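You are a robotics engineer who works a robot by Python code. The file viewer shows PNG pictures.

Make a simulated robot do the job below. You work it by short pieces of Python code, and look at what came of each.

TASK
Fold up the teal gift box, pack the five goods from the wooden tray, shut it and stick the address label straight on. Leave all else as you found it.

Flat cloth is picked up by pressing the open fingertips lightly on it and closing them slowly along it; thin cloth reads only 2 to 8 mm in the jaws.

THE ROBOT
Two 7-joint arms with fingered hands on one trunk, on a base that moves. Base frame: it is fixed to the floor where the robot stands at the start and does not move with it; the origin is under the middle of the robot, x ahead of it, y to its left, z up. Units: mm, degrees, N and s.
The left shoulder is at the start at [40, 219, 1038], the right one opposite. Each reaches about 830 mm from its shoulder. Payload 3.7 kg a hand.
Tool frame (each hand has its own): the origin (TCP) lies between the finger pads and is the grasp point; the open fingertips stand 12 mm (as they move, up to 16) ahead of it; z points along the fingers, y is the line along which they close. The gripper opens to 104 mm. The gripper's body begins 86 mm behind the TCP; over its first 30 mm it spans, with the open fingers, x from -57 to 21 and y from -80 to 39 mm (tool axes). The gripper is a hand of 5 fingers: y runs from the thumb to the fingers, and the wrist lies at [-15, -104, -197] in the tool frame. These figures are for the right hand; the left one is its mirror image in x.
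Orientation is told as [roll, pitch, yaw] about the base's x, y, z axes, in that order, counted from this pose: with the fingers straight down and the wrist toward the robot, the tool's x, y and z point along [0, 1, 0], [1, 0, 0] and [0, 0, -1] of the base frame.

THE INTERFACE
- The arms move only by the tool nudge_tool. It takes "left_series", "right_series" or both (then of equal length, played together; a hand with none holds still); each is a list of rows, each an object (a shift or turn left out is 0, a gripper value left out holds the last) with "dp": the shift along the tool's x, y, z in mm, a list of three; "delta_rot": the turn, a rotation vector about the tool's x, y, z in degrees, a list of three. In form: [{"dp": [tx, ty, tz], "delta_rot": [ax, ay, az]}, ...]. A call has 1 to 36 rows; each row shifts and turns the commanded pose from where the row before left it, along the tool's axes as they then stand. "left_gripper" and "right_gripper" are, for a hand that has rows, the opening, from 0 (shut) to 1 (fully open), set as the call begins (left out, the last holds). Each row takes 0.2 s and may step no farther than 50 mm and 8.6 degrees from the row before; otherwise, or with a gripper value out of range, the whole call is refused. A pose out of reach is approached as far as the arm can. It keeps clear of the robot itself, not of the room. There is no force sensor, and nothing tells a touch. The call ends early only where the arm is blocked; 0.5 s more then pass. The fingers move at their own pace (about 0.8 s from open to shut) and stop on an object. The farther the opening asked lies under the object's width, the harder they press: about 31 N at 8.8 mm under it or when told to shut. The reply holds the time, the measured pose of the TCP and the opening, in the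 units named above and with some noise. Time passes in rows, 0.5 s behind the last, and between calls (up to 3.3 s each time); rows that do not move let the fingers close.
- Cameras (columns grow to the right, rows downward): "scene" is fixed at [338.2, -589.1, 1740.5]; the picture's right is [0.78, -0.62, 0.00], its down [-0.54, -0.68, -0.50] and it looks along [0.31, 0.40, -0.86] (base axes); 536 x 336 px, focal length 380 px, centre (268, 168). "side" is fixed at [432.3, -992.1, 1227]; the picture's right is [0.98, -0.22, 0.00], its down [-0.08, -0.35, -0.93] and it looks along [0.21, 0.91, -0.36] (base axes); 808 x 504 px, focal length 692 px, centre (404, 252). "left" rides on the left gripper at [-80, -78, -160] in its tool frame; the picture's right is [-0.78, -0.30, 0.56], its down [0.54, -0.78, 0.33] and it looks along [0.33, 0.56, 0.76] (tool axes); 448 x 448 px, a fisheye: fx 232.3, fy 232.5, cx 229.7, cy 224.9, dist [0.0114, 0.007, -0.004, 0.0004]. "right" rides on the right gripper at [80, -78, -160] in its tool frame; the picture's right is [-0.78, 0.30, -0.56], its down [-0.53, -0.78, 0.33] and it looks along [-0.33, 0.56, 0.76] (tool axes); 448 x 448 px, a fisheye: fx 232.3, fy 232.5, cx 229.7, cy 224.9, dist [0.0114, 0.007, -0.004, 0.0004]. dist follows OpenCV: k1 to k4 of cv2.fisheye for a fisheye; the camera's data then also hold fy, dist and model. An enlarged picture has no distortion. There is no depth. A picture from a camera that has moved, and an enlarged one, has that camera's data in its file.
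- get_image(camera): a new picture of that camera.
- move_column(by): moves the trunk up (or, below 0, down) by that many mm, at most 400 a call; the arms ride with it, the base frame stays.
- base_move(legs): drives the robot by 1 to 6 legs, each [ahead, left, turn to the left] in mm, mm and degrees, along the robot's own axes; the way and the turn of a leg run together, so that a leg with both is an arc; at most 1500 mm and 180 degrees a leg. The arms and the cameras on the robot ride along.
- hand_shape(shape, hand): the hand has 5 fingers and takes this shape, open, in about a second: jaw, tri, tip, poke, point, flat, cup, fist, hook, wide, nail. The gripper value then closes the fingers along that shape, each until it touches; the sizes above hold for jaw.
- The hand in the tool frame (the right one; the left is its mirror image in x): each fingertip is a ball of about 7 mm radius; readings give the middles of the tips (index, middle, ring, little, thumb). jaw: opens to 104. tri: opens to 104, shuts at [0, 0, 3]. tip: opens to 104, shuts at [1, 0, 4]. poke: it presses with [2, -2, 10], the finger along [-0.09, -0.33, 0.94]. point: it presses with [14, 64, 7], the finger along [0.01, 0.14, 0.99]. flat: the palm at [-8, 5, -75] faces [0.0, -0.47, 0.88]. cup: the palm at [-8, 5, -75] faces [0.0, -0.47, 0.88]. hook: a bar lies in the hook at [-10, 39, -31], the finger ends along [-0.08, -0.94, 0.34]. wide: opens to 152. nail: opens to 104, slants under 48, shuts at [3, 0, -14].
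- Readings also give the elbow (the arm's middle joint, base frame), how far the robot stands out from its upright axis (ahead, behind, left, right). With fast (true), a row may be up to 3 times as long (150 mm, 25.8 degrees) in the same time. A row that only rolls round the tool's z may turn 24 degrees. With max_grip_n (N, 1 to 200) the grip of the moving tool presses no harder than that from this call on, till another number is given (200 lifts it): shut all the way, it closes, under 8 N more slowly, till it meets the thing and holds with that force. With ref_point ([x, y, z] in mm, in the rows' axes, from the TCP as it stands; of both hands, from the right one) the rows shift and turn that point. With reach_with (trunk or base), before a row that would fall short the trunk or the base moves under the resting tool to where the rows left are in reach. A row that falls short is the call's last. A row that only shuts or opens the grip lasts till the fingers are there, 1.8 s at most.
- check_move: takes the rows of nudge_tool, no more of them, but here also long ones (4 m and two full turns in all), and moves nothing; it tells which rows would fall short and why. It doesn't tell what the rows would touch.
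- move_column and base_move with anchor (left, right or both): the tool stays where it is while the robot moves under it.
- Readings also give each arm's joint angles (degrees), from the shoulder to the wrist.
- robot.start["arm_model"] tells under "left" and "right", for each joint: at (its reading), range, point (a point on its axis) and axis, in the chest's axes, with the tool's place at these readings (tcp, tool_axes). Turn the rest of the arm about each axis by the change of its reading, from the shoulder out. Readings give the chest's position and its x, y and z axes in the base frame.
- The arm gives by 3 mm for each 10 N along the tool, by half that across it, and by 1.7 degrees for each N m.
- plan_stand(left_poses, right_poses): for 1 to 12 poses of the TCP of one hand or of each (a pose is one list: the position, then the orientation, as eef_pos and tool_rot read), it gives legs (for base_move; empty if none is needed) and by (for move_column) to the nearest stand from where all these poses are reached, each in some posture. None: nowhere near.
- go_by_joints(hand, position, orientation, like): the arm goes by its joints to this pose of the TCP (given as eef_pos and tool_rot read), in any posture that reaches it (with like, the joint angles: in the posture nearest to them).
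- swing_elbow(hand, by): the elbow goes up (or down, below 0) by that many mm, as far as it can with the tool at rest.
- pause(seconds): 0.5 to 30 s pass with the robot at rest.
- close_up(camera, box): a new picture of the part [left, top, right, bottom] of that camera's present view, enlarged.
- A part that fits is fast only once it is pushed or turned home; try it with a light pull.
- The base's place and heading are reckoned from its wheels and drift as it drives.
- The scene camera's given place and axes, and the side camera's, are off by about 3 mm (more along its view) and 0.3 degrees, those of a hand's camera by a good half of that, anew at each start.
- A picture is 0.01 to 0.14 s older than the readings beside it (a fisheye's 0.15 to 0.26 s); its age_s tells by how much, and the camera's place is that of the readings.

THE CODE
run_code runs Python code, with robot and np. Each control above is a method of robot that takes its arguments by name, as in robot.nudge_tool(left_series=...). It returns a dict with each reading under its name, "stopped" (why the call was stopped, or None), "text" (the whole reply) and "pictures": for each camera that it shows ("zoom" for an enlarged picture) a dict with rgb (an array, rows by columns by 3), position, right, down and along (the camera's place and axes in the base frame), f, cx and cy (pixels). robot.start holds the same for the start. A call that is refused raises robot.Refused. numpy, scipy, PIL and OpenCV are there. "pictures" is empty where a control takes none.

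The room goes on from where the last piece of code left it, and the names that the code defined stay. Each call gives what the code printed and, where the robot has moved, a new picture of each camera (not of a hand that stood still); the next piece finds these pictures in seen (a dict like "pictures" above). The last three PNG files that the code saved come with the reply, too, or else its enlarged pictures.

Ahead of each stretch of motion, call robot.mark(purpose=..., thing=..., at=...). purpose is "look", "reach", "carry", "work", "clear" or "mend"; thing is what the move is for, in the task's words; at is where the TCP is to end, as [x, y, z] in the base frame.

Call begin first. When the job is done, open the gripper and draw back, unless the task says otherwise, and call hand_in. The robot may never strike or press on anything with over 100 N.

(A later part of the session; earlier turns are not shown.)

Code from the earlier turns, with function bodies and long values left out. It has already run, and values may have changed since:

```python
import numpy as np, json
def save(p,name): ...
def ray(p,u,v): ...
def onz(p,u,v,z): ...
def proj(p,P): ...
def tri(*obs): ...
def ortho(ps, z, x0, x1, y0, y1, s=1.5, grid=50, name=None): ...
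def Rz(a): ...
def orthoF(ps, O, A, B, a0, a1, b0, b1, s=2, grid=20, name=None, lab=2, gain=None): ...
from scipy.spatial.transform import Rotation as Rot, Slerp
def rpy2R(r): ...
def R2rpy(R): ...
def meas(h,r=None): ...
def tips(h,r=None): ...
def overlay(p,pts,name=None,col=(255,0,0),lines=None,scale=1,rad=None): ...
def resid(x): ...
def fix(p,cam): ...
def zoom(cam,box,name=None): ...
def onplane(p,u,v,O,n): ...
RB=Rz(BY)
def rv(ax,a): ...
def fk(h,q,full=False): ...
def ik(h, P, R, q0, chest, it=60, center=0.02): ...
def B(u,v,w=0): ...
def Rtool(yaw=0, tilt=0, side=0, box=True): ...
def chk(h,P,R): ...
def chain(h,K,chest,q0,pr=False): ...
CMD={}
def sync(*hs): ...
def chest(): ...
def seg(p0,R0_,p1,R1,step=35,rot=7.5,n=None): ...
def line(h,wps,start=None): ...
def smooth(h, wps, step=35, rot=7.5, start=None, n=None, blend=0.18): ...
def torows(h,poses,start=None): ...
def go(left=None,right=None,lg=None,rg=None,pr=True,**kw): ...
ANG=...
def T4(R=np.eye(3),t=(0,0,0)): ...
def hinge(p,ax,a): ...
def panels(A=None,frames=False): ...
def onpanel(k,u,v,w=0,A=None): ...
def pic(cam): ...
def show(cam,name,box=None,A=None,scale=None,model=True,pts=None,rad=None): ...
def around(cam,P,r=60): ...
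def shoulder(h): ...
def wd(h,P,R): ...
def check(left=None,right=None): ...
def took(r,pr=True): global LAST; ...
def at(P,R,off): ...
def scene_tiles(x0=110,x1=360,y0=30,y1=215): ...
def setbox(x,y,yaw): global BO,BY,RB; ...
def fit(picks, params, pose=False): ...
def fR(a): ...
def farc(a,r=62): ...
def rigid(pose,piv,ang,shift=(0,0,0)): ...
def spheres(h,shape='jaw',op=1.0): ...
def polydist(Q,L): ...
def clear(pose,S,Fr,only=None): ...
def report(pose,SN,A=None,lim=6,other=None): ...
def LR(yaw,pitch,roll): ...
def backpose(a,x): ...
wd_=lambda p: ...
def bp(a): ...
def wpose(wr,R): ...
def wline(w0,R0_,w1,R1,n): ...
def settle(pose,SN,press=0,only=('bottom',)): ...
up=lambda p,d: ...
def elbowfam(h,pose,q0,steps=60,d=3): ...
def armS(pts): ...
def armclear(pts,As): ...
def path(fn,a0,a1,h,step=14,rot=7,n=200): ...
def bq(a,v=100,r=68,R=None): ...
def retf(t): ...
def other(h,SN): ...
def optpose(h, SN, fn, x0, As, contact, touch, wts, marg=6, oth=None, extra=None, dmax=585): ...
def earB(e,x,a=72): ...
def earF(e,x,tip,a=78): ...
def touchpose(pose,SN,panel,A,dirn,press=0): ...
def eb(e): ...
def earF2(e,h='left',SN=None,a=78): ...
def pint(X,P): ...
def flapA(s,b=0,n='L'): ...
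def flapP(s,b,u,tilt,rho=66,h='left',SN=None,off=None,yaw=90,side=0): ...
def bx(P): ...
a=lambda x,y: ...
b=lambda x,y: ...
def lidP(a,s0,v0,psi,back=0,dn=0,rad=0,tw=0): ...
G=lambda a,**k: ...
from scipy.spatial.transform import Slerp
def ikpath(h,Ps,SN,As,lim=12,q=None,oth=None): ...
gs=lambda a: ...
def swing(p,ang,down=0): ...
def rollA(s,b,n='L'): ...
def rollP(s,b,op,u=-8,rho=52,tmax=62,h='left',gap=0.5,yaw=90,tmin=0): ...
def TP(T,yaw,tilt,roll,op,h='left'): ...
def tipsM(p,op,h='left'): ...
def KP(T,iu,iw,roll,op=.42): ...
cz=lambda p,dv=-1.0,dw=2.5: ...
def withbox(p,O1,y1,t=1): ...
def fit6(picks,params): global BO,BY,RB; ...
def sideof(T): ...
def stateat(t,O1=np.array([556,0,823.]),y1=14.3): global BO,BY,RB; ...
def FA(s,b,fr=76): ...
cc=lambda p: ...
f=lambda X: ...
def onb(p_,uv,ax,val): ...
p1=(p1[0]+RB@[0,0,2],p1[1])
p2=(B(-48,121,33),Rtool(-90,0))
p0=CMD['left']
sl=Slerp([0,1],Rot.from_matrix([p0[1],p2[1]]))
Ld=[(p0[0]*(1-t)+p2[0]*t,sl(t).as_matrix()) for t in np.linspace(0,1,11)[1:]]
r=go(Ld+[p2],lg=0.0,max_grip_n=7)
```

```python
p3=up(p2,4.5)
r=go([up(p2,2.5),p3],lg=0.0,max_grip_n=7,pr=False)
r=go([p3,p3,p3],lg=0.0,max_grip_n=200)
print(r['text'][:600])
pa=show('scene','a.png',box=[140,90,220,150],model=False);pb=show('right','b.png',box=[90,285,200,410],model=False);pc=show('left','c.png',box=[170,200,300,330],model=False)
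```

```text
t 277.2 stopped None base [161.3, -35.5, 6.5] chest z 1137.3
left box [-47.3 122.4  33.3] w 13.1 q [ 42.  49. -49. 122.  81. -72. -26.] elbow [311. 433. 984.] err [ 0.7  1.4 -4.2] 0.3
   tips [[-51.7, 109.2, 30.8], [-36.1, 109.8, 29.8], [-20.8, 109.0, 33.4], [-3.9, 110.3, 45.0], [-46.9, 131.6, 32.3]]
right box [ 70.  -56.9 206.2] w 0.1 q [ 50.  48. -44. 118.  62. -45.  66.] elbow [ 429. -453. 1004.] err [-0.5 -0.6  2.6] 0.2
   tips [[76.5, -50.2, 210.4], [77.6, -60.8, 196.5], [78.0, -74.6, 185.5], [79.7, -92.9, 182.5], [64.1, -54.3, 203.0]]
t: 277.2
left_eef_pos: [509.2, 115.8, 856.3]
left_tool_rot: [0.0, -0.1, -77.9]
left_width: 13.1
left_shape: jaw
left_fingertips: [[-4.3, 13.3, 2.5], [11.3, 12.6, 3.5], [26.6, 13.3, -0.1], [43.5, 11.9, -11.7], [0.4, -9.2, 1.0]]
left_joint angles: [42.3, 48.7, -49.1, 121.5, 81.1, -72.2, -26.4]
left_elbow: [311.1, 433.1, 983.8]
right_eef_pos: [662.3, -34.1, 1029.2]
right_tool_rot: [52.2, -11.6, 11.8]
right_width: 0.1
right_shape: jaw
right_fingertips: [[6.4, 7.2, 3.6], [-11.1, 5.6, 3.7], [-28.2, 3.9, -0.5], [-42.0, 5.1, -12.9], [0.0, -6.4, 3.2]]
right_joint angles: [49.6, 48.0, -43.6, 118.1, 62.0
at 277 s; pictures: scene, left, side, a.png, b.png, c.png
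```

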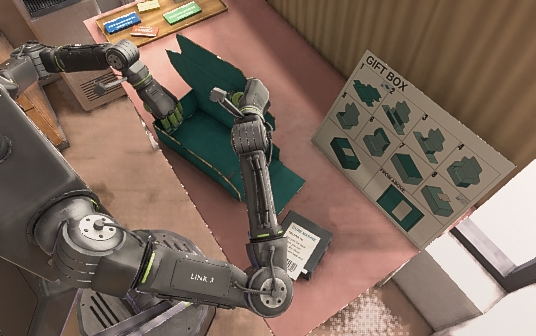

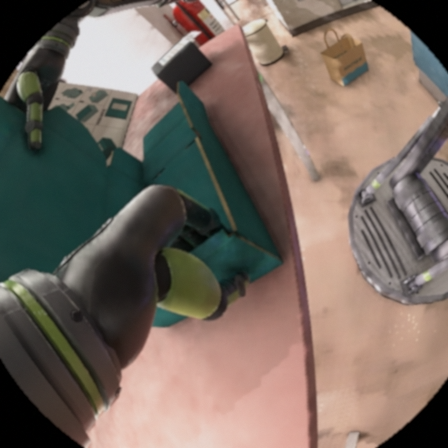

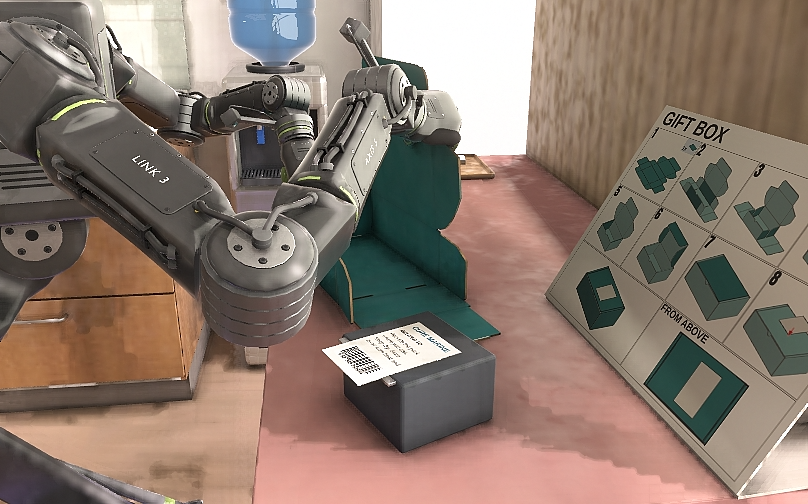

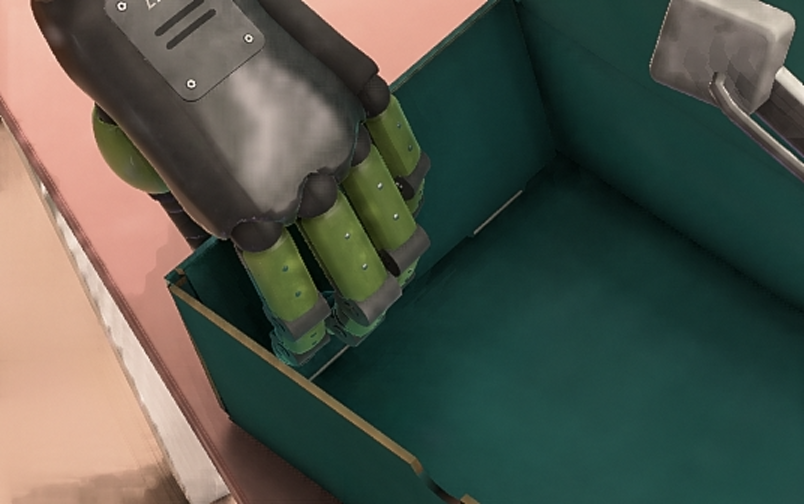

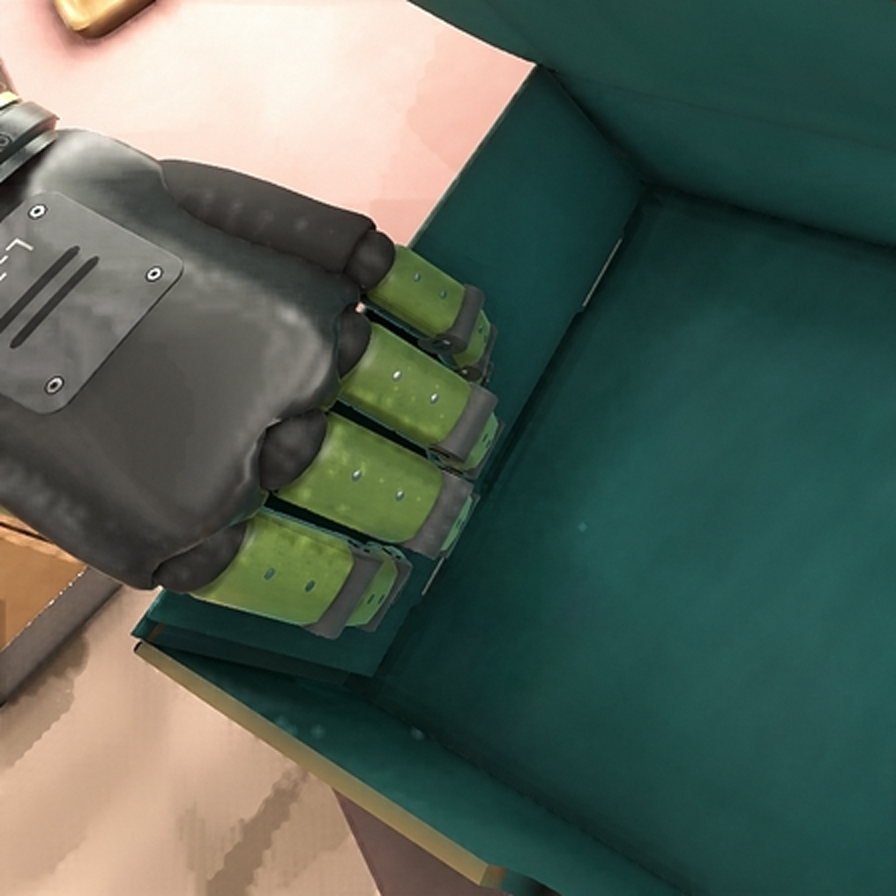

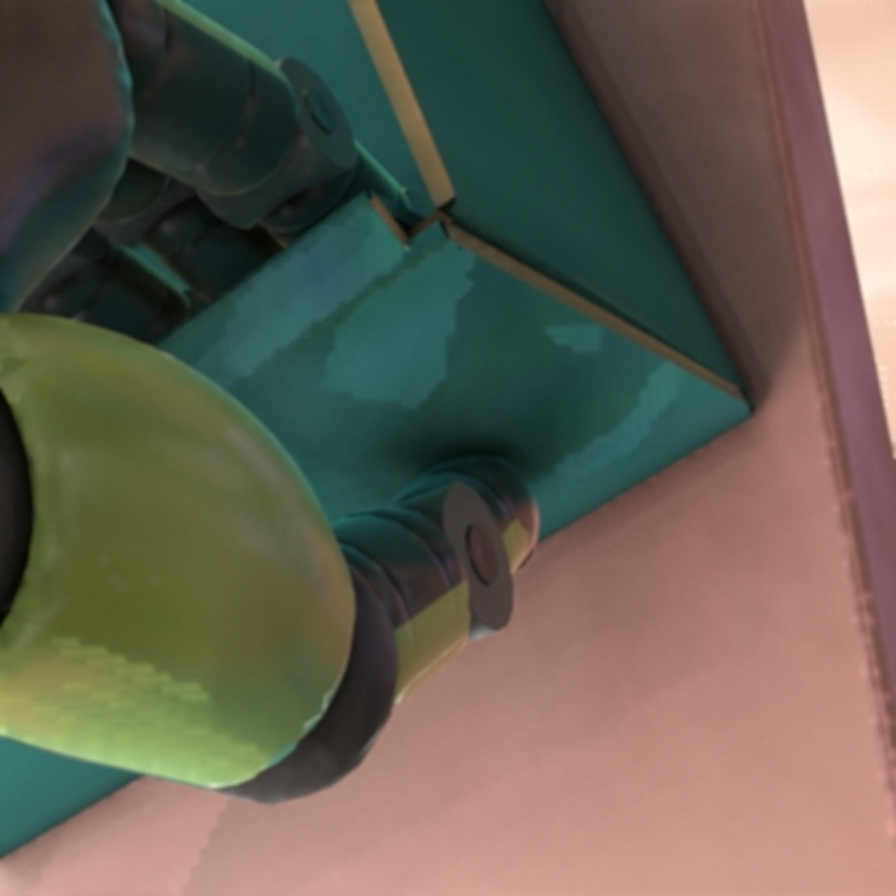

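```python
print(r['text'][600:])
pa=show('scene','a.png',box=[175,100,205,125],model=False);pb=show('right','b.png',box=[150,300,190,340],model=False);pc=show('side','c.png',box=[335,205,395,255],model=False)
```

```text
, -45.0, 66.1]
right_elbow: [429.3, -452.9, 1004.0]
left joints allow a turn about the tool's z of: [180.0, -90.0]
trunk travel left (down, up): [-374.0, 98.0]
robot x, y, heading: [161.3, -35.5, 6.5]
stands out: [546.0, 360.0, 523.0, 523.0]
chest position: [163.4, -32.2, 1137.3]
chest axes: [[0.9938, 0.1116, -0.0015], [-0.1116, 0.9938, 0.0001], [0.0015, 0.0001, 1.0]]
at 277 s; pictures: a.png, b.png, c.png
```

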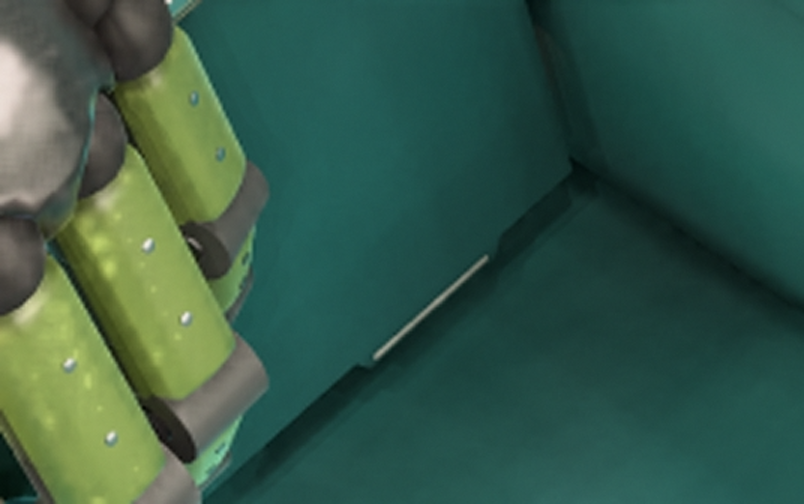

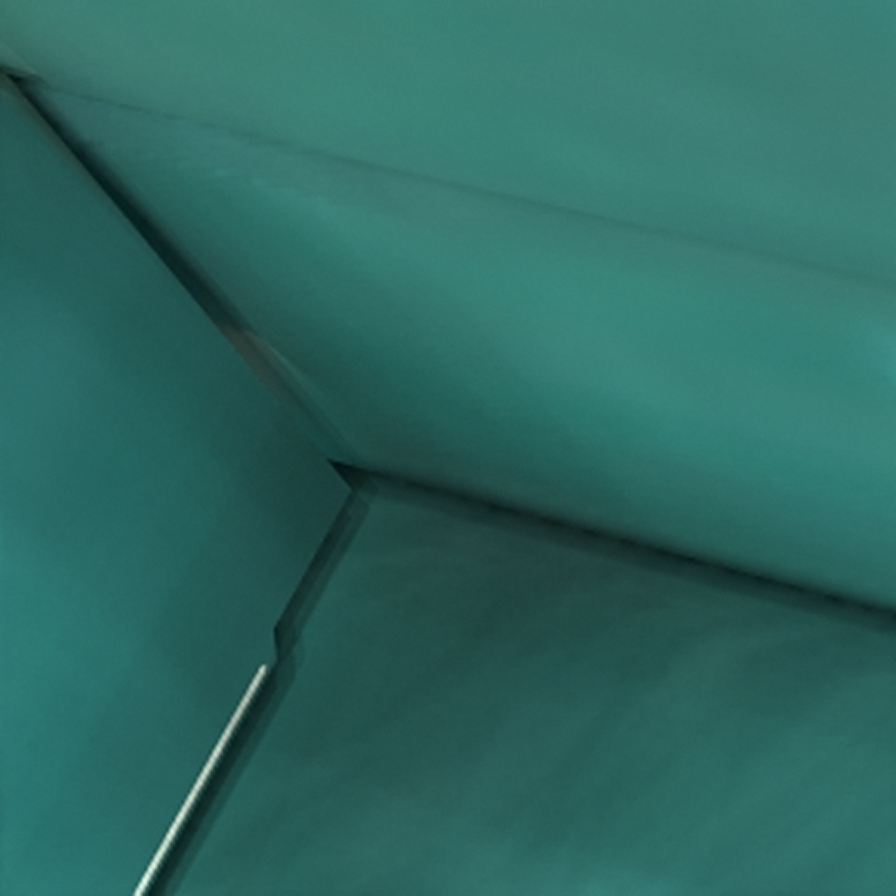

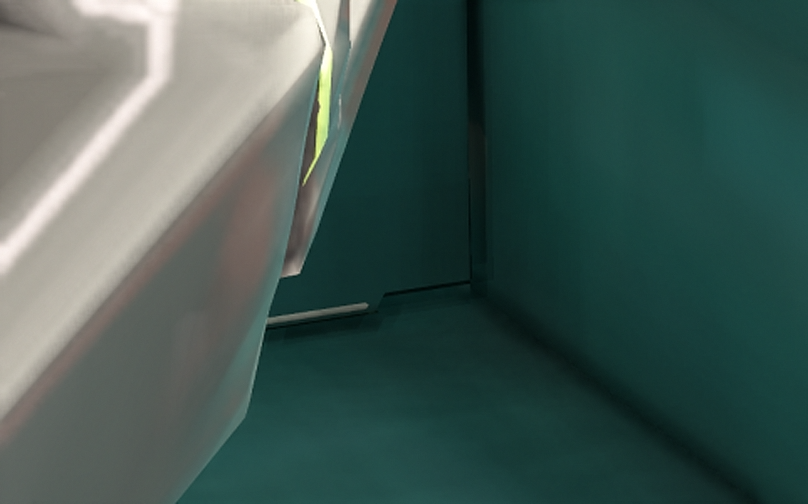

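```python
for o in[((pa,*a(488,258)),(pc,367,306),(pb,*b(264,666))),((pa,*a(572,169)),(pc,470,283),(pb,*b(352,489))),((pa,*a(499,236)),(pc,384,294),(pb,*b(275,629)))]:
    X,e=tri(*o);print(f(X),e);X,e=tri(*o[:2]);print('  ',f(X),e)
print(onb(pa,a(488,258),2,1),onb(pa,a(375,358),2,1),onb(pc,(367,306),2,1),onb(pb,b(264,666),2,1))
```

```text
[ 55.5 115.9   2.6] [1.3, 0.3, 1.3]
   [ 54.4 113.7   3.6] [0.1, 0.1]
[ 75.2 117.2   3.6] [1.1, 0.3, 1.1]
   [ 74.3 115.4   4.3] [0.1, 0.1]
[ 58.8 116.3   4.2] [1.1, 0.3, 1.1]
   [ 57.8 114.4   5. ] [0.1, 0.1]
[ 55.6 115.5   1. ] [ 31.3 115.2   1. ] [ 56.8 120.4   1. ] [ 56.5 118.6   1. ]
at 277 s; pictures: none, as the robot has not moved
```

```python
robot.mark(purpose='work',thing='left inner wall of the gift box (press tabs into the slots)',at=[float(x) for x in up(p3,-17)[0]])
r=go([up(p3,-d) for d in(3,6,9,12,15,17)],max_grip_n=22)
print(r['text'][:330])
pa=show('scene','a.png',box=[175,100,205,125],model=False);pc=show('side','c.png',box=[335,205,395,255],model=False);pb=show('left','b.png',box=[170,150,300,300],model=False)
```

```text
t 278.6 stopped None base [161.3, -35.5, 6.5] chest z 1137.2
left box [-48.7 123.8  28.8] w 13.5 q [ 41.  49. -49. 121.  80. -71. -27.] elbow [309. 435. 983.] err [-0.7  2.8  8.3] 0.9
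   tips [[-54.0, 113.9, 26.3], [-38.6, 113.2, 26.8], [-21.0, 113.2, 30.4], [-5.4, 111.8, 41.1], [-49.6, 131.7, 28.0]]
right box [ 68.3 -56.8 205. ] w 0.1 q [ 50.  48. -44. 118.  62. -45.  66.] elbow [ 429. -453. 1004.] err [-2.2 -0.5  1.4] 0.2
   tips [[74.8, -50.1, 209.2], [75.9, -60.8, 195.3], [76.3, -74.6, 184.3], [78.0, -92.9, 181.3], [62.4, -54.2, 201.8]]
t: 278.6
left_eef_pos: [507.6, 116.8, 851.8]
left_tool_rot: [0.7, -0.5, -77.8]
left_width: 13.5
left_shape: jaw
left_fingertips: [[-5.3, 9.9, 2.5], [10.1, 10.5, 2.2], [27.7, 10.5, -1.2], [43.5, 11.9, -11.7], [-1.0, -7.9, 0.7]]
left_joint angles: [41.4, 48.9, -49.2, 121.2, 80.4, -71.1, -27.4]
left_elbow: [309.0, 435.2, 982.8]
rig
at 279 s; pictures: scene, left, side, a.png, c.png, b.png
```

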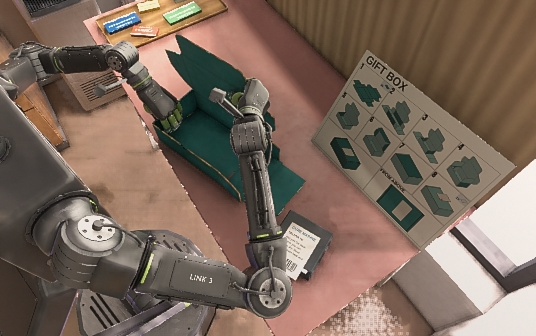

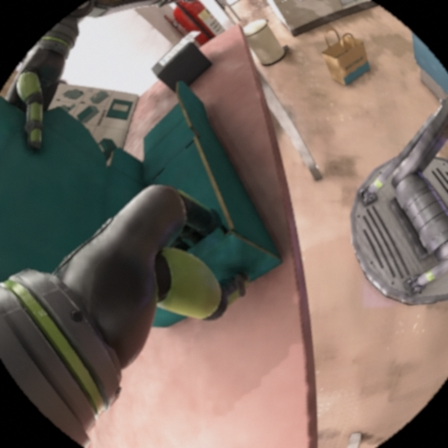

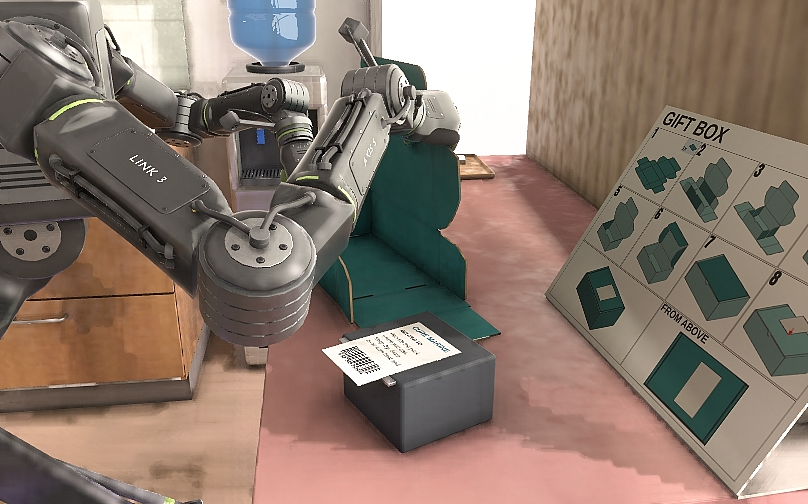

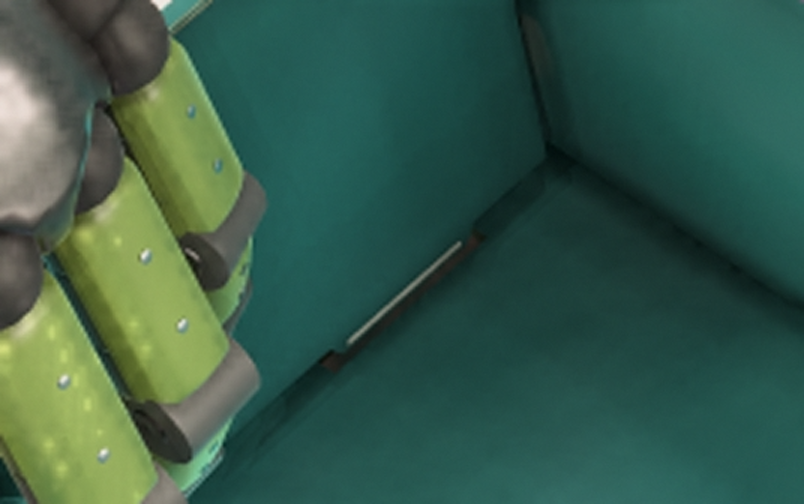

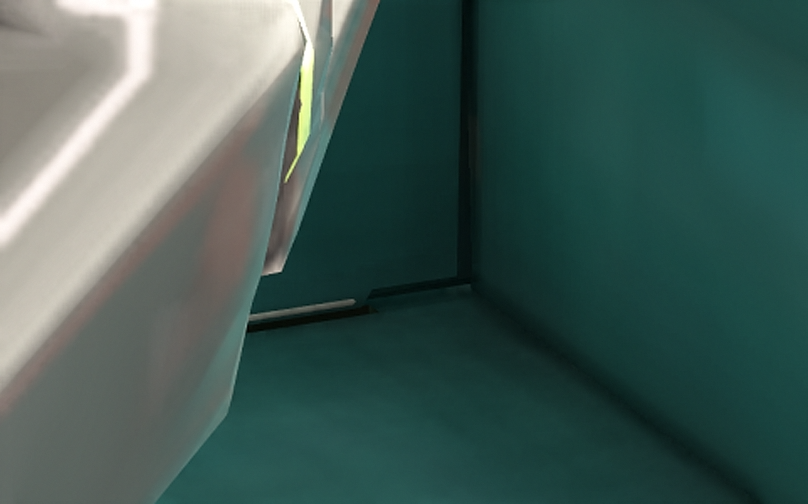

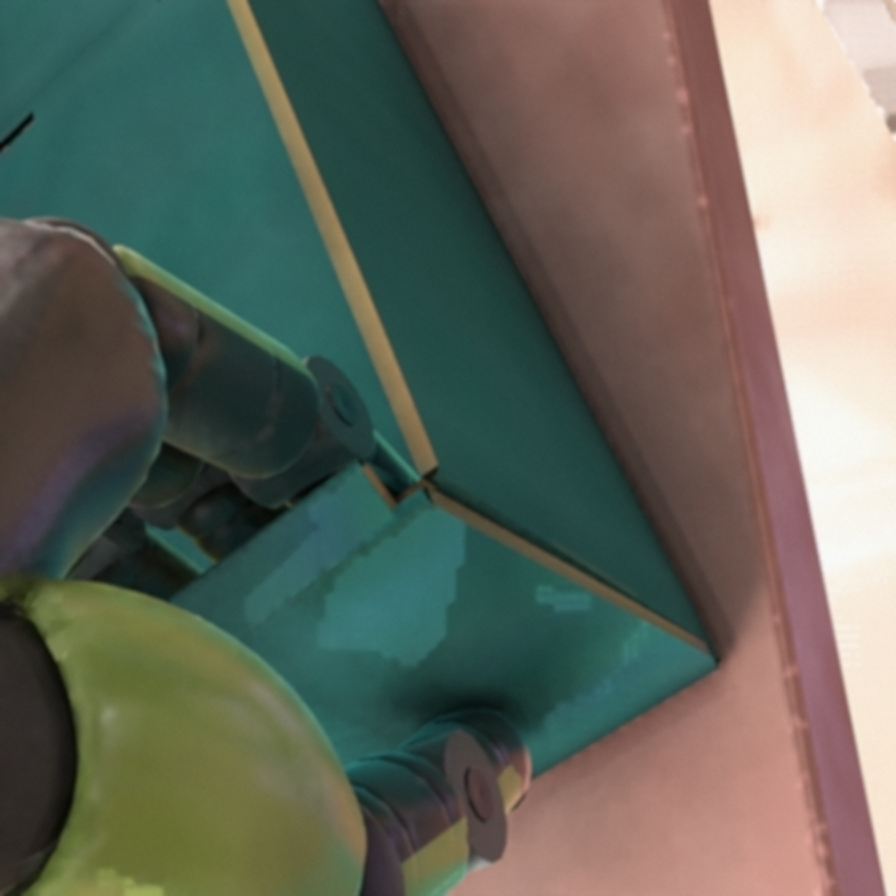

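```python
r=go([up(p3,-d) for d in(17,18,19,20)],max_grip_n=10)
print(r['text'][:330])
pa=show('scene','a.png',box=[175,100,205,125],model=False);pc=show('side','c.png',box=[335,205,395,255],model=False);pb=show('left','b.png',box=[170,150,300,300],model=False)
```

```text
t 279.8 stopped None base [161.3, -35.6, 6.5] chest z 1136.4
left box [-46.4 124.2  18.2] w 15.5 q [ 40.  49. -50. 121.  80. -70. -28.] elbow [306. 430. 978.] err [1.6 3.2 0.7] 0.5
   tips [[-52.8, 113.2, 16.6], [-36.5, 112.3, 16.0], [-18.6, 113.5, 18.6], [-3.1, 112.2, 30.3], [-47.7, 132.7, 17.4]]
right box [ 71.3 -57.8 205.7] w 0.1 q [ 50.  48. -44. 118.  62. -45.  66.] elbow [ 430. -453. 1005.] err [ 0.8 -1.5  2.1] 0.2
   tips [[77.9, -51.1, 210.0], [79.0, -61.7, 196.0], [79.4, -75.5, 185.0], [81.1, -93.8, 182.0], [65.5, -55.2, 202.5]]
t: 279.8
left_eef_pos: [509.7, 117.7, 841.2]
left_tool_rot: [0.4, -0.3, -77.8]
left_width: 15.5
left_shape: jaw
left_fingertips: [[-6.3, 11.0, 1.6], [10.0, 11.8, 2.3], [27.9, 10.6, -0.1], [43.5, 11.9, -11.7], [-1.3, -8.5, 0.7]]
left_joint angles: [40.4, 48.9, -49.7, 120.6, 79.8, -70.4, -28.1]
left_elbow: [305.9, 430.0, 978.4]
ri
at 280 s; pictures: scene, left, side, a.png, c.png, b.png
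```

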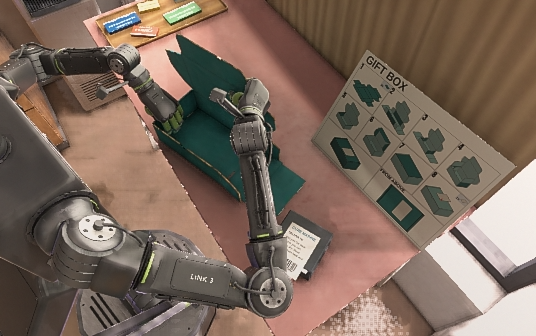

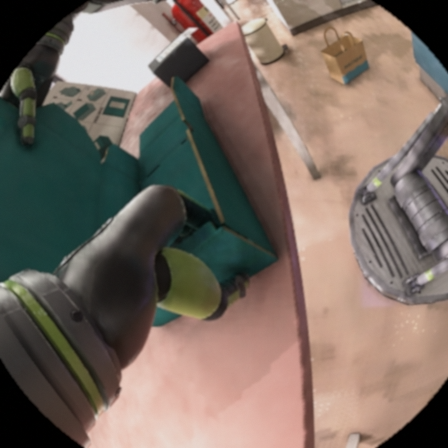

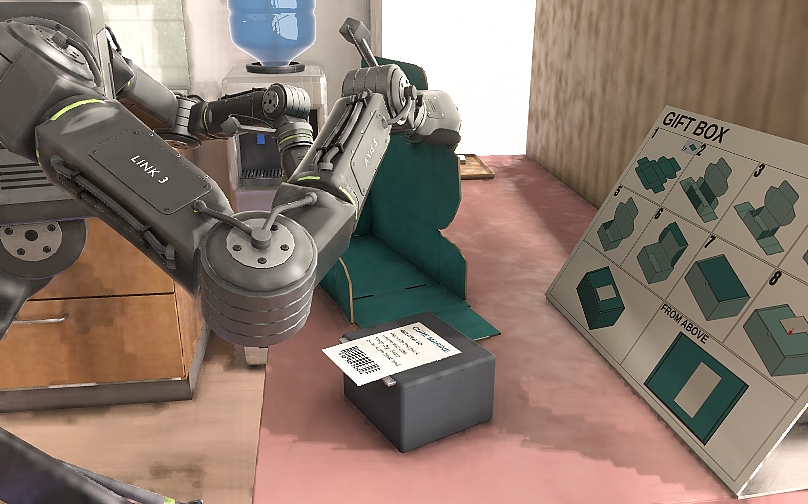

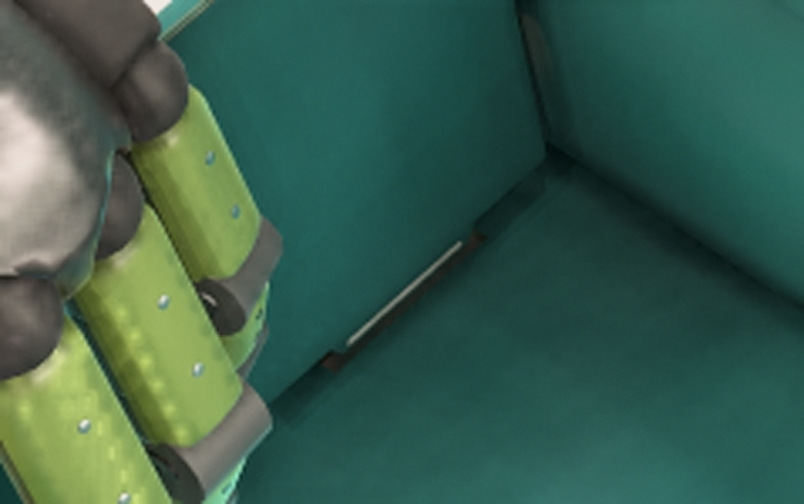

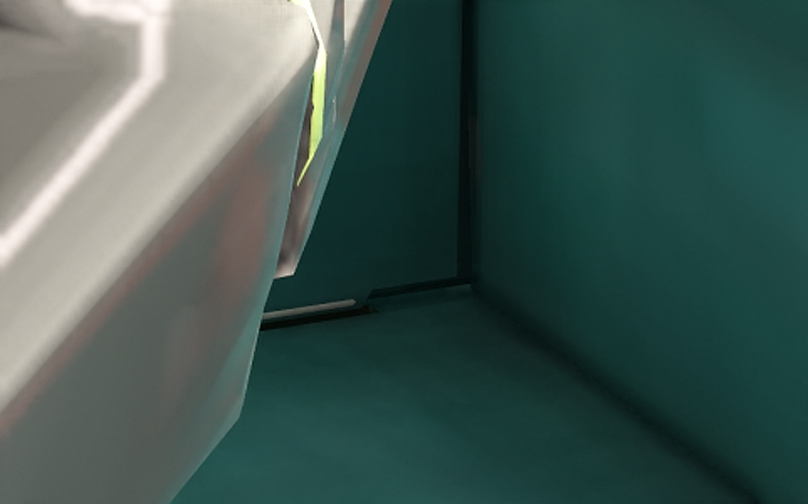

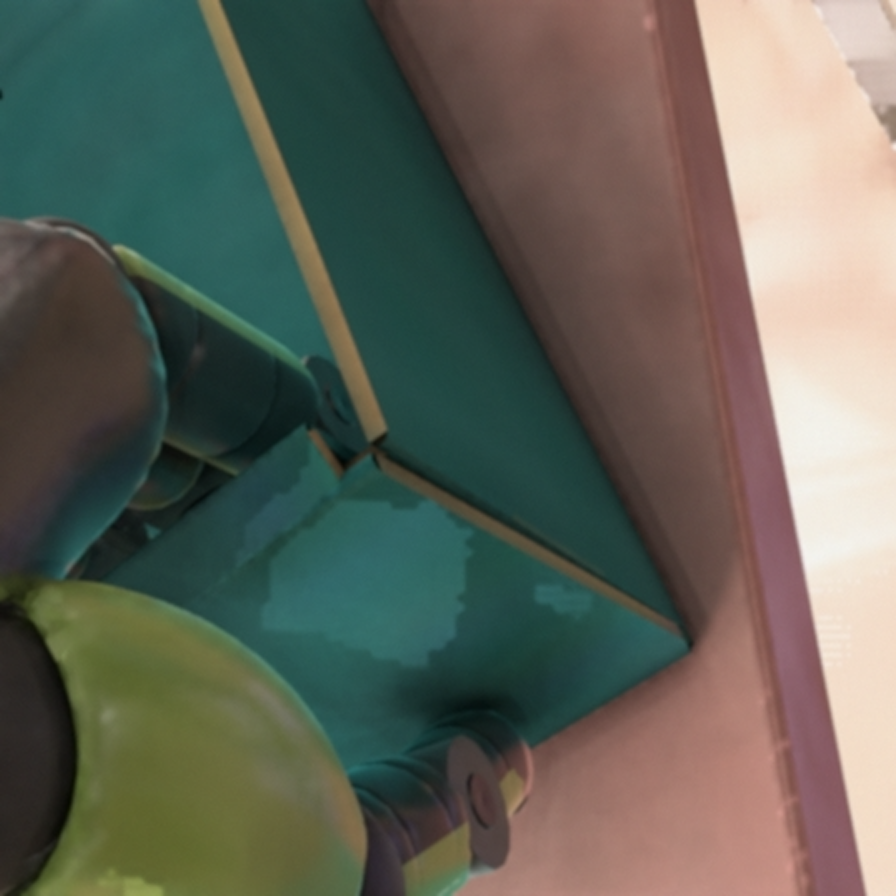

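```python
for nm,o in[('rod',((pa,*a(461,243)),(pc,354,301))),('slot end',((pa,*a(485,237)),(pc,378,311))),('corner',((pa,*a(547,152)),(pc,457,277))),('shoulder',((pa,*a(475,221)),(pc,371,290)))]:
    X,e=tri(*o);print(nm,f(X),e)
for u0 in(0,1.5):
    print([onb(pb,b(*uv),0,u+u0).tolist() for uv,u in[((690,648),-80),((374,457),-80),((344,474),-76),((308,430),-76),((316,428),-76)]])
pa=show('scene','a.png',box=[143,105,173,130],model=False);pc=show('scene','c.png',box=[175,85,205,110],model=False);pb=show('right','b.png',box=[90,355,130,395],model=False)
```

```text
rod [ 54.2 119.7   2.6] [0.1, 0.1]
slot end [ 58.5 119.2   0.2] [0.1, 0.1]
corner [ 74.4 121.2   3.6] [0.3, 0.3]
shoulder [ 57.8 120.    4. ] [0.3, 0.3]
[[-80.0, 131.5, 3.5], [-80.0, 128.3, 79.9], [-76.0, 127.7, 79.7], [-76.0, 123.7, 84.1], [-76.0, 122.7, 82.3]]
[[-78.5, 129.3, -1.9], [-78.5, 126.0, 76.9], [-74.5, 125.5, 76.9], [-74.5, 121.5, 81.4], [-74.5, 120.4, 79.6]]
at 280 s; pictures: a.png, c.png, b.png
```

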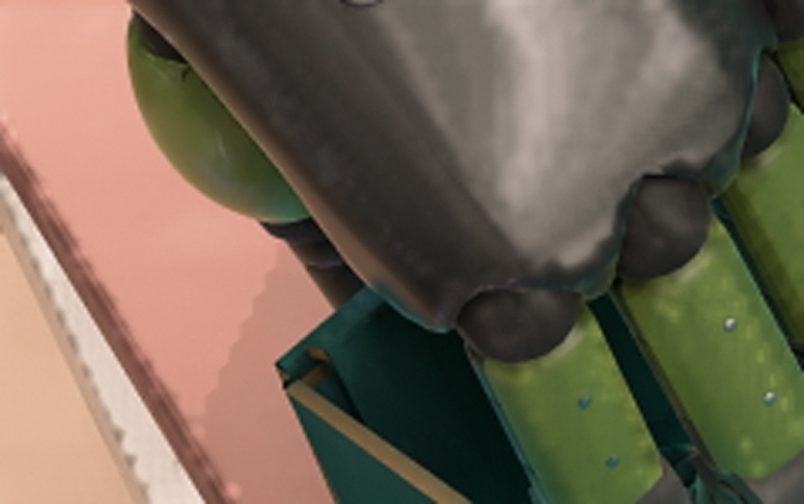

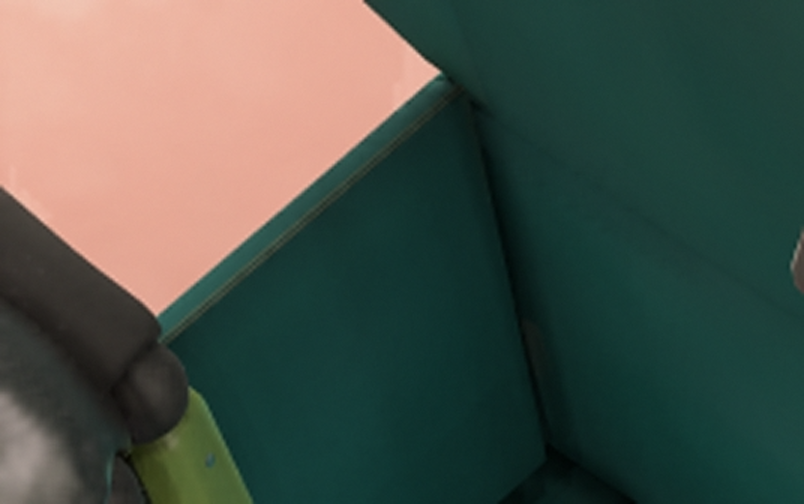

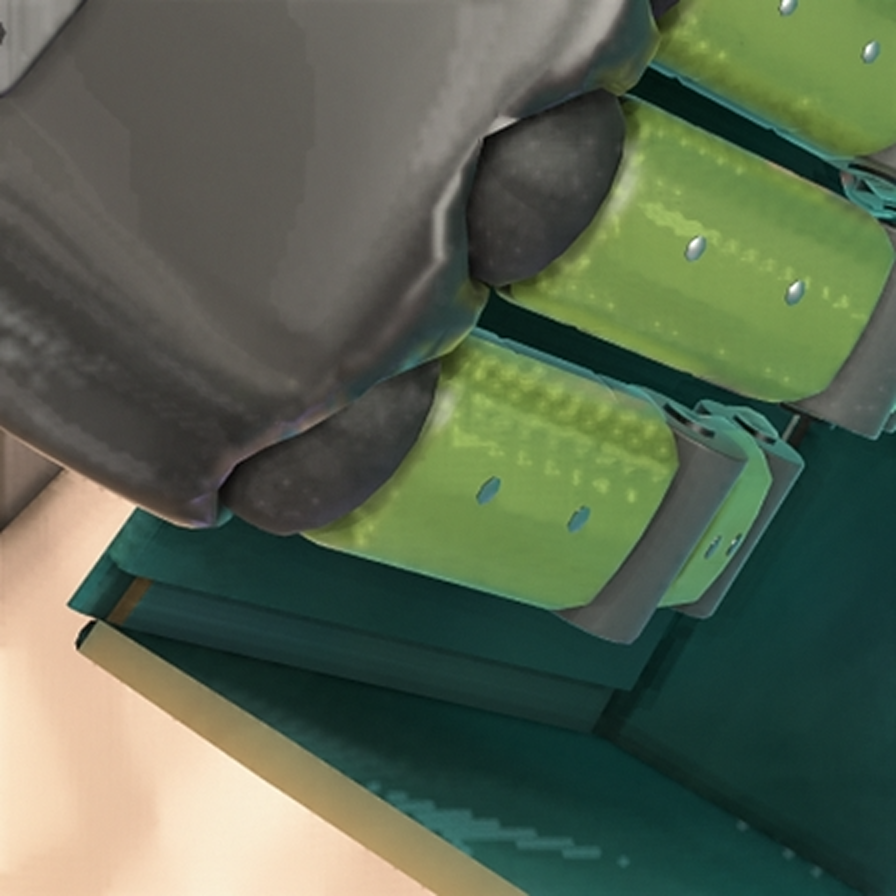

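```python
r=go([up(p3,-d) for d in(20,20,20,20)],max_grip_n=3)
print(r['text'][:330])
pa=show('scene','a.png',box=[175,100,205,125],model=False);pc=show('side','c.png',box=[335,205,395,255],model=False);pb=show('left','b.png',box=[170,150,300,300],model=False)
```

```text
t 281.1 stopped None base [161.3, -35.6, 6.5] chest z 1136.6
left box [-47.7 122.7  16.8] w 12.3 q [ 40.  49. -50. 121.  80. -70. -28.] elbow [305. 435. 977.] err [ 0.3  1.7 -0.7] 0.5
   tips [[-53.0, 110.9, 13.8], [-36.6, 109.7, 13.5], [-19.8, 112.0, 17.1], [-5.6, 112.9, 29.3], [-47.9, 133.5, 14.4]]
right box [ 71.4 -57.7 205.7] w 0.1 q [ 50.  48. -44. 118.  62. -45.  66.] elbow [ 427. -454. 1003.] err [ 0.9 -1.4  2.1] 0.2
   tips [[78.0, -51.0, 210.0], [79.1, -61.6, 196.0], [79.5, -75.4, 185.0], [81.2, -93.7, 182.0], [65.6, -55.1, 202.5]]
t: 281.1
left_eef_pos: [508.8, 116.0, 839.8]
left_tool_rot: [0.3, -0.2, -77.9]
left_width: 12.3
left_shape: jaw
left_fingertips: [[-5.3, 11.8, 3.0], [11.1, 13.0, 3.4], [27.9, 10.6, -0.1], [42.2, 9.6, -12.2], [-0.3, -10.8, 2.4]]
left_joint angles: [40.2, 48.8, -49.9, 120.6, 79.5, -70.2, -28.2]
left_elbow: [305.0, 435.2, 976.8]
ri
at 281 s; pictures: scene, left, side, a.png, c.png, b.png
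```

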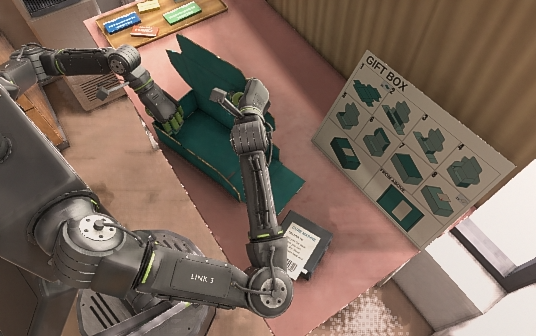

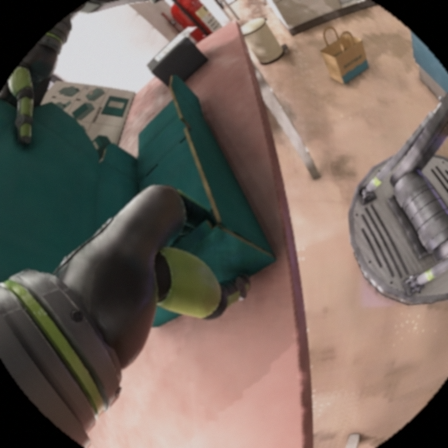

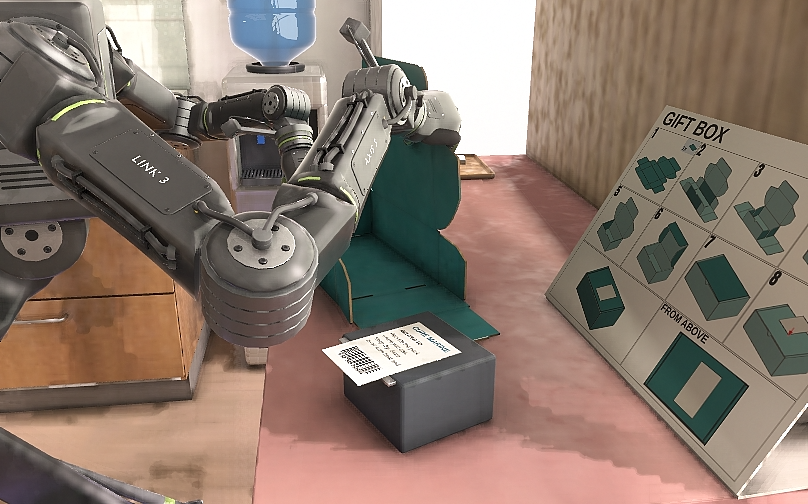

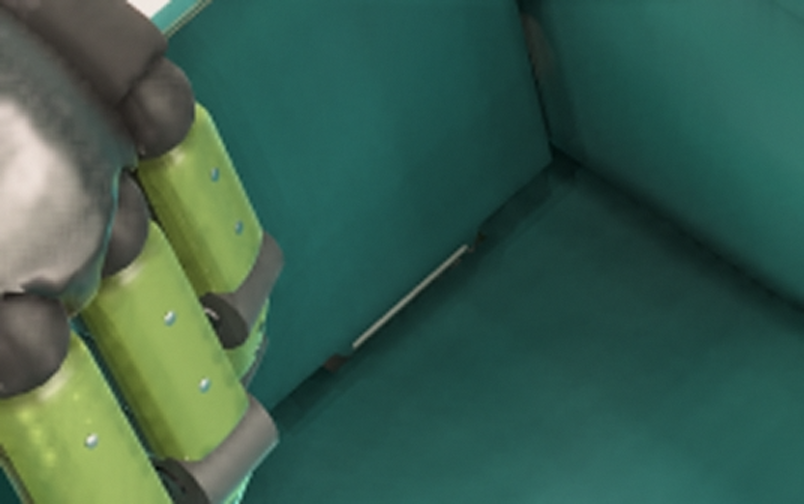

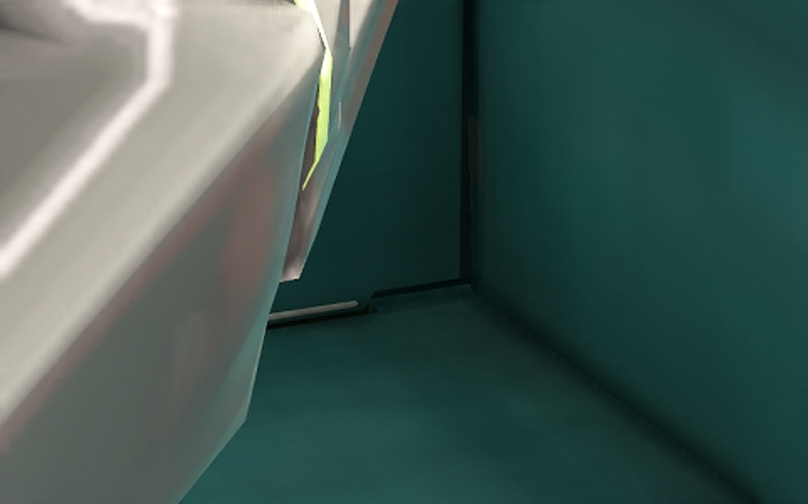

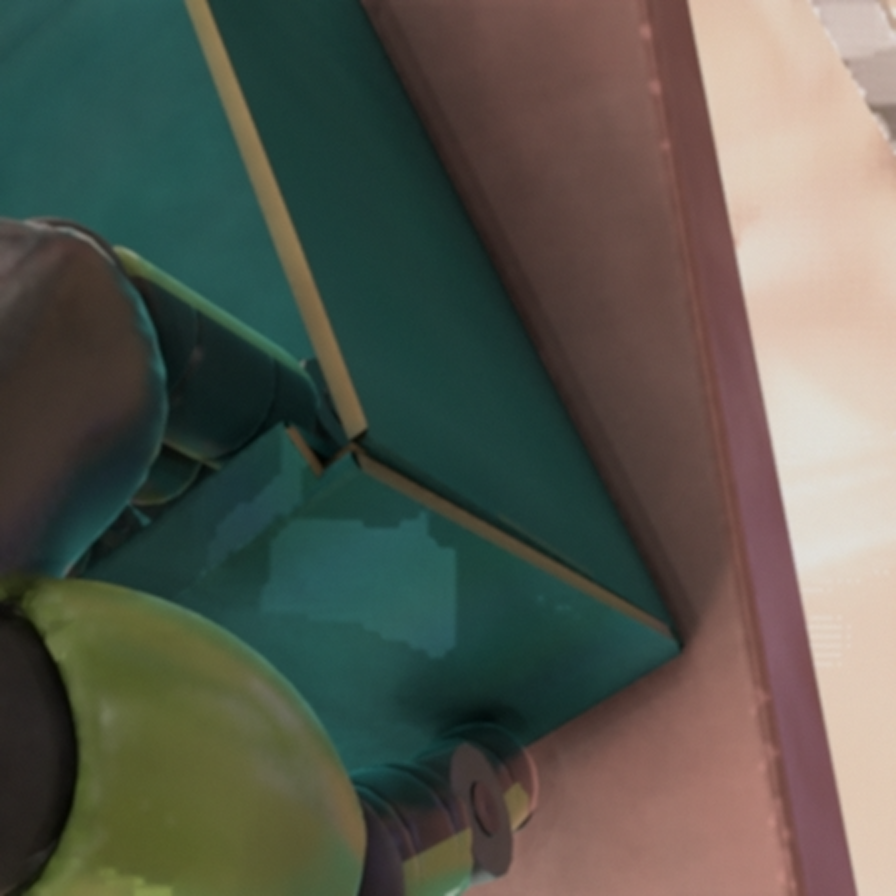

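```python
SC=spheres('left','jaw',.08)
def palmP(roll,w=21,yaw=-90,tilt=0,v=121): return (B(-48,v,w),Rtool(yaw,tilt)@rv([0,1,0],roll))
Aw={'sideL':90,'in1L':45,'in2L':135,'efL':90,'ebL':90,'front':89,'lid':4}
for ro in(-8,-14,-22):
    p=palmP(ro,18,-90-ro*.3);print(ro,tipsM(p,.08),report(p,SC,Aw,10))
Ld=[palmP(ro,w,-90-ro*.3) for ro,w in((-3.5,19),(-7,20),(-10.5,21),(-14,21))]
if check(Ld+[palmP(-22,21,-83.4)]):
    r=go(Ld,max_grip_n=9)
    pa=show('scene','a.png',box=[160,85,220,130],model=False);pc=show('side','c.png',box=[335,205,395,255],model=False);pb=show('right','b.png',box=[90,285,200,410],model=False)
```

```text
-8 [[-54, 110, 15], [-37, 110, 13], [-21, 110, 14], [-4, 109, 25], [-49, 133, 15]] itip/bottom:7 mtip/bottom:5 rtip/bottom:7 ttip/bottom:8 i2/efL:8 itip/efL:4 l2/efL:6 ltip/efL:4 m2/efL:10 mtip/efL:3 r2/efL:9 rtip/efL:3 t0/efL:10 t2/efL:6 ttip/efL:1 l1/ebL:9 l2/ebL:7 ltip/ebL:6 itip/sideL:6 l2/sideL:9 ltip/sideL:7 mtip/sideL:6 rtip/sideL:6 t0/sideL:6 t1/sideL:9 t2/sideL:3 ttip/sideL:-2 l0/stripL:8 palm/stripL:5 t0/stripL:6 i2/inL:6 itip/inL:2 l0/inL:8 l1/inL:8 l2/inL:4 ltip/inL:3 m2/inL:8 mtip/inL:1 palm/inL:5 r2/inL:7 rtip/inL:2 t2/inL:7 ttip/inL:2 mtip/table:8 rtip/table:10 ttip/table:10
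-14 [[-54, 109, 16], [-38, 111, 11], [-21, 111, 11], [-3, 110, 20], [-50, 133, 15]] itip/bottom:8 m2/bottom:9 mtip/bottom:4 r2/bottom:9 rtip/bottom:4 ttip/bottom:9 i2/efL:8 itip/efL:4 l2/efL:5 ltip/efL:3 m2/efL:9 mtip/efL:3 r2/efL:8 rtip/efL:3 t2/efL:6 ttip/efL:1 l0/ebL:8 l1/ebL:7 l2/ebL:5 ltip/ebL:5 itip/sideL:7 l0/sideL:9 l2/sideL:7 ltip/sideL:6 mtip/sideL:5 palm/sideL:5 rtip/sideL:5 t0/sideL:7 t1/sideL:9 t2/sideL:3 ttip/sideL:-2 l0/stripL:4 palm/stripL:-1 t0/stripL:7 i2/inL:6 itip/inL:2 l0/inL:4 l1/inL:6 l2/inL:3 ltip/inL:1 m2/inL:8 mtip/inL:1 palm/inL:-1 r2/inL:6 rtip/inL:1 t2/inL:7 ttip/inL:2 mtip/table:7 rtip/table:7 ttip/table:10
-22 [[-54, 109, 17], [-38, 111, 10], [-22, 112, 8], [-3, 112, 14], [-50, 133, 15]] itip/bottom:9 ltip/bottom:6 m2/bottom:7 mtip/bottom:3 r2/bottom:5 rtip/bottom:0 ttip/bottom:9 i2/efL:8 itip/efL:4 l1/efL:10 l2/efL:4 ltip/efL:1 m2/efL:9 mtip/efL:2 r2/efL:7 rtip/efL:1 t2/efL:6 ttip/efL:1 l0/ebL:2 l1/ebL:5 l2/ebL:3 ltip/ebL:3 palm/ebL:-1 itip/sideL:7 l0/sideL:4 l1/sideL:8 l2/sideL:5 ltip/sideL:4 mtip/sideL:5 palm/sideL:-3 r2/sideL:9 rtip/sideL:4 t0/sideL:8 t1/sideL:10 t2/sideL:3 ttip/sideL:-2 l0/stripL:3 palm/stripL:-7 t0/stripL:8 i2/inL:6 itip/inL:3 l0/inL:0 l1/inL:3 l2/inL:1 ltip/inL:-1 m2/inL:7 mtip/inL:1 palm/inL:-7 r2/inL:5 rtip/inL:-0 t2/inL:7 ttip/inL:2 ltip/table:9 mtip/table:6 r2/table:8 rtip/table:3 ttip/table:10
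check 5 rows: ok
t 282.4 stopped None base [161.3, -35.5, 6.5] chest z 1136.2
left box [-46.5 122.5  18.2] w 10.6 q [ 43.  46. -50. 111.  90. -75. -25.] elbow [318. 425. 979.] err [ 1.5  1.5 -2.8] 0.6
   tips [[-52.5, 112.8, 17.0], [-35.9, 111.9, 12.8], [-19.9, 112.6, 11.7], [-2.8, 115.1, 19.6], [-48.6, 132.7, 17.0]]
right box [ 71.5 -57.5 205.5] w 0.1 q [ 50.  48. -44. 118.  62. -45.  66.] elbow [ 430. -452. 1004.] err [ 1.  -1.2  1.9] 0.2
   tips [[78.0, -50.8, 209.8], [79.2, -61.4, 195.8], [80.4, -74.1, 185.2], [81.1, -92.5, 182.3], [65.6, -54.9, 202.3]]
at 282 s; pictures: scene, left, side, a.png, c.png, b.png
```

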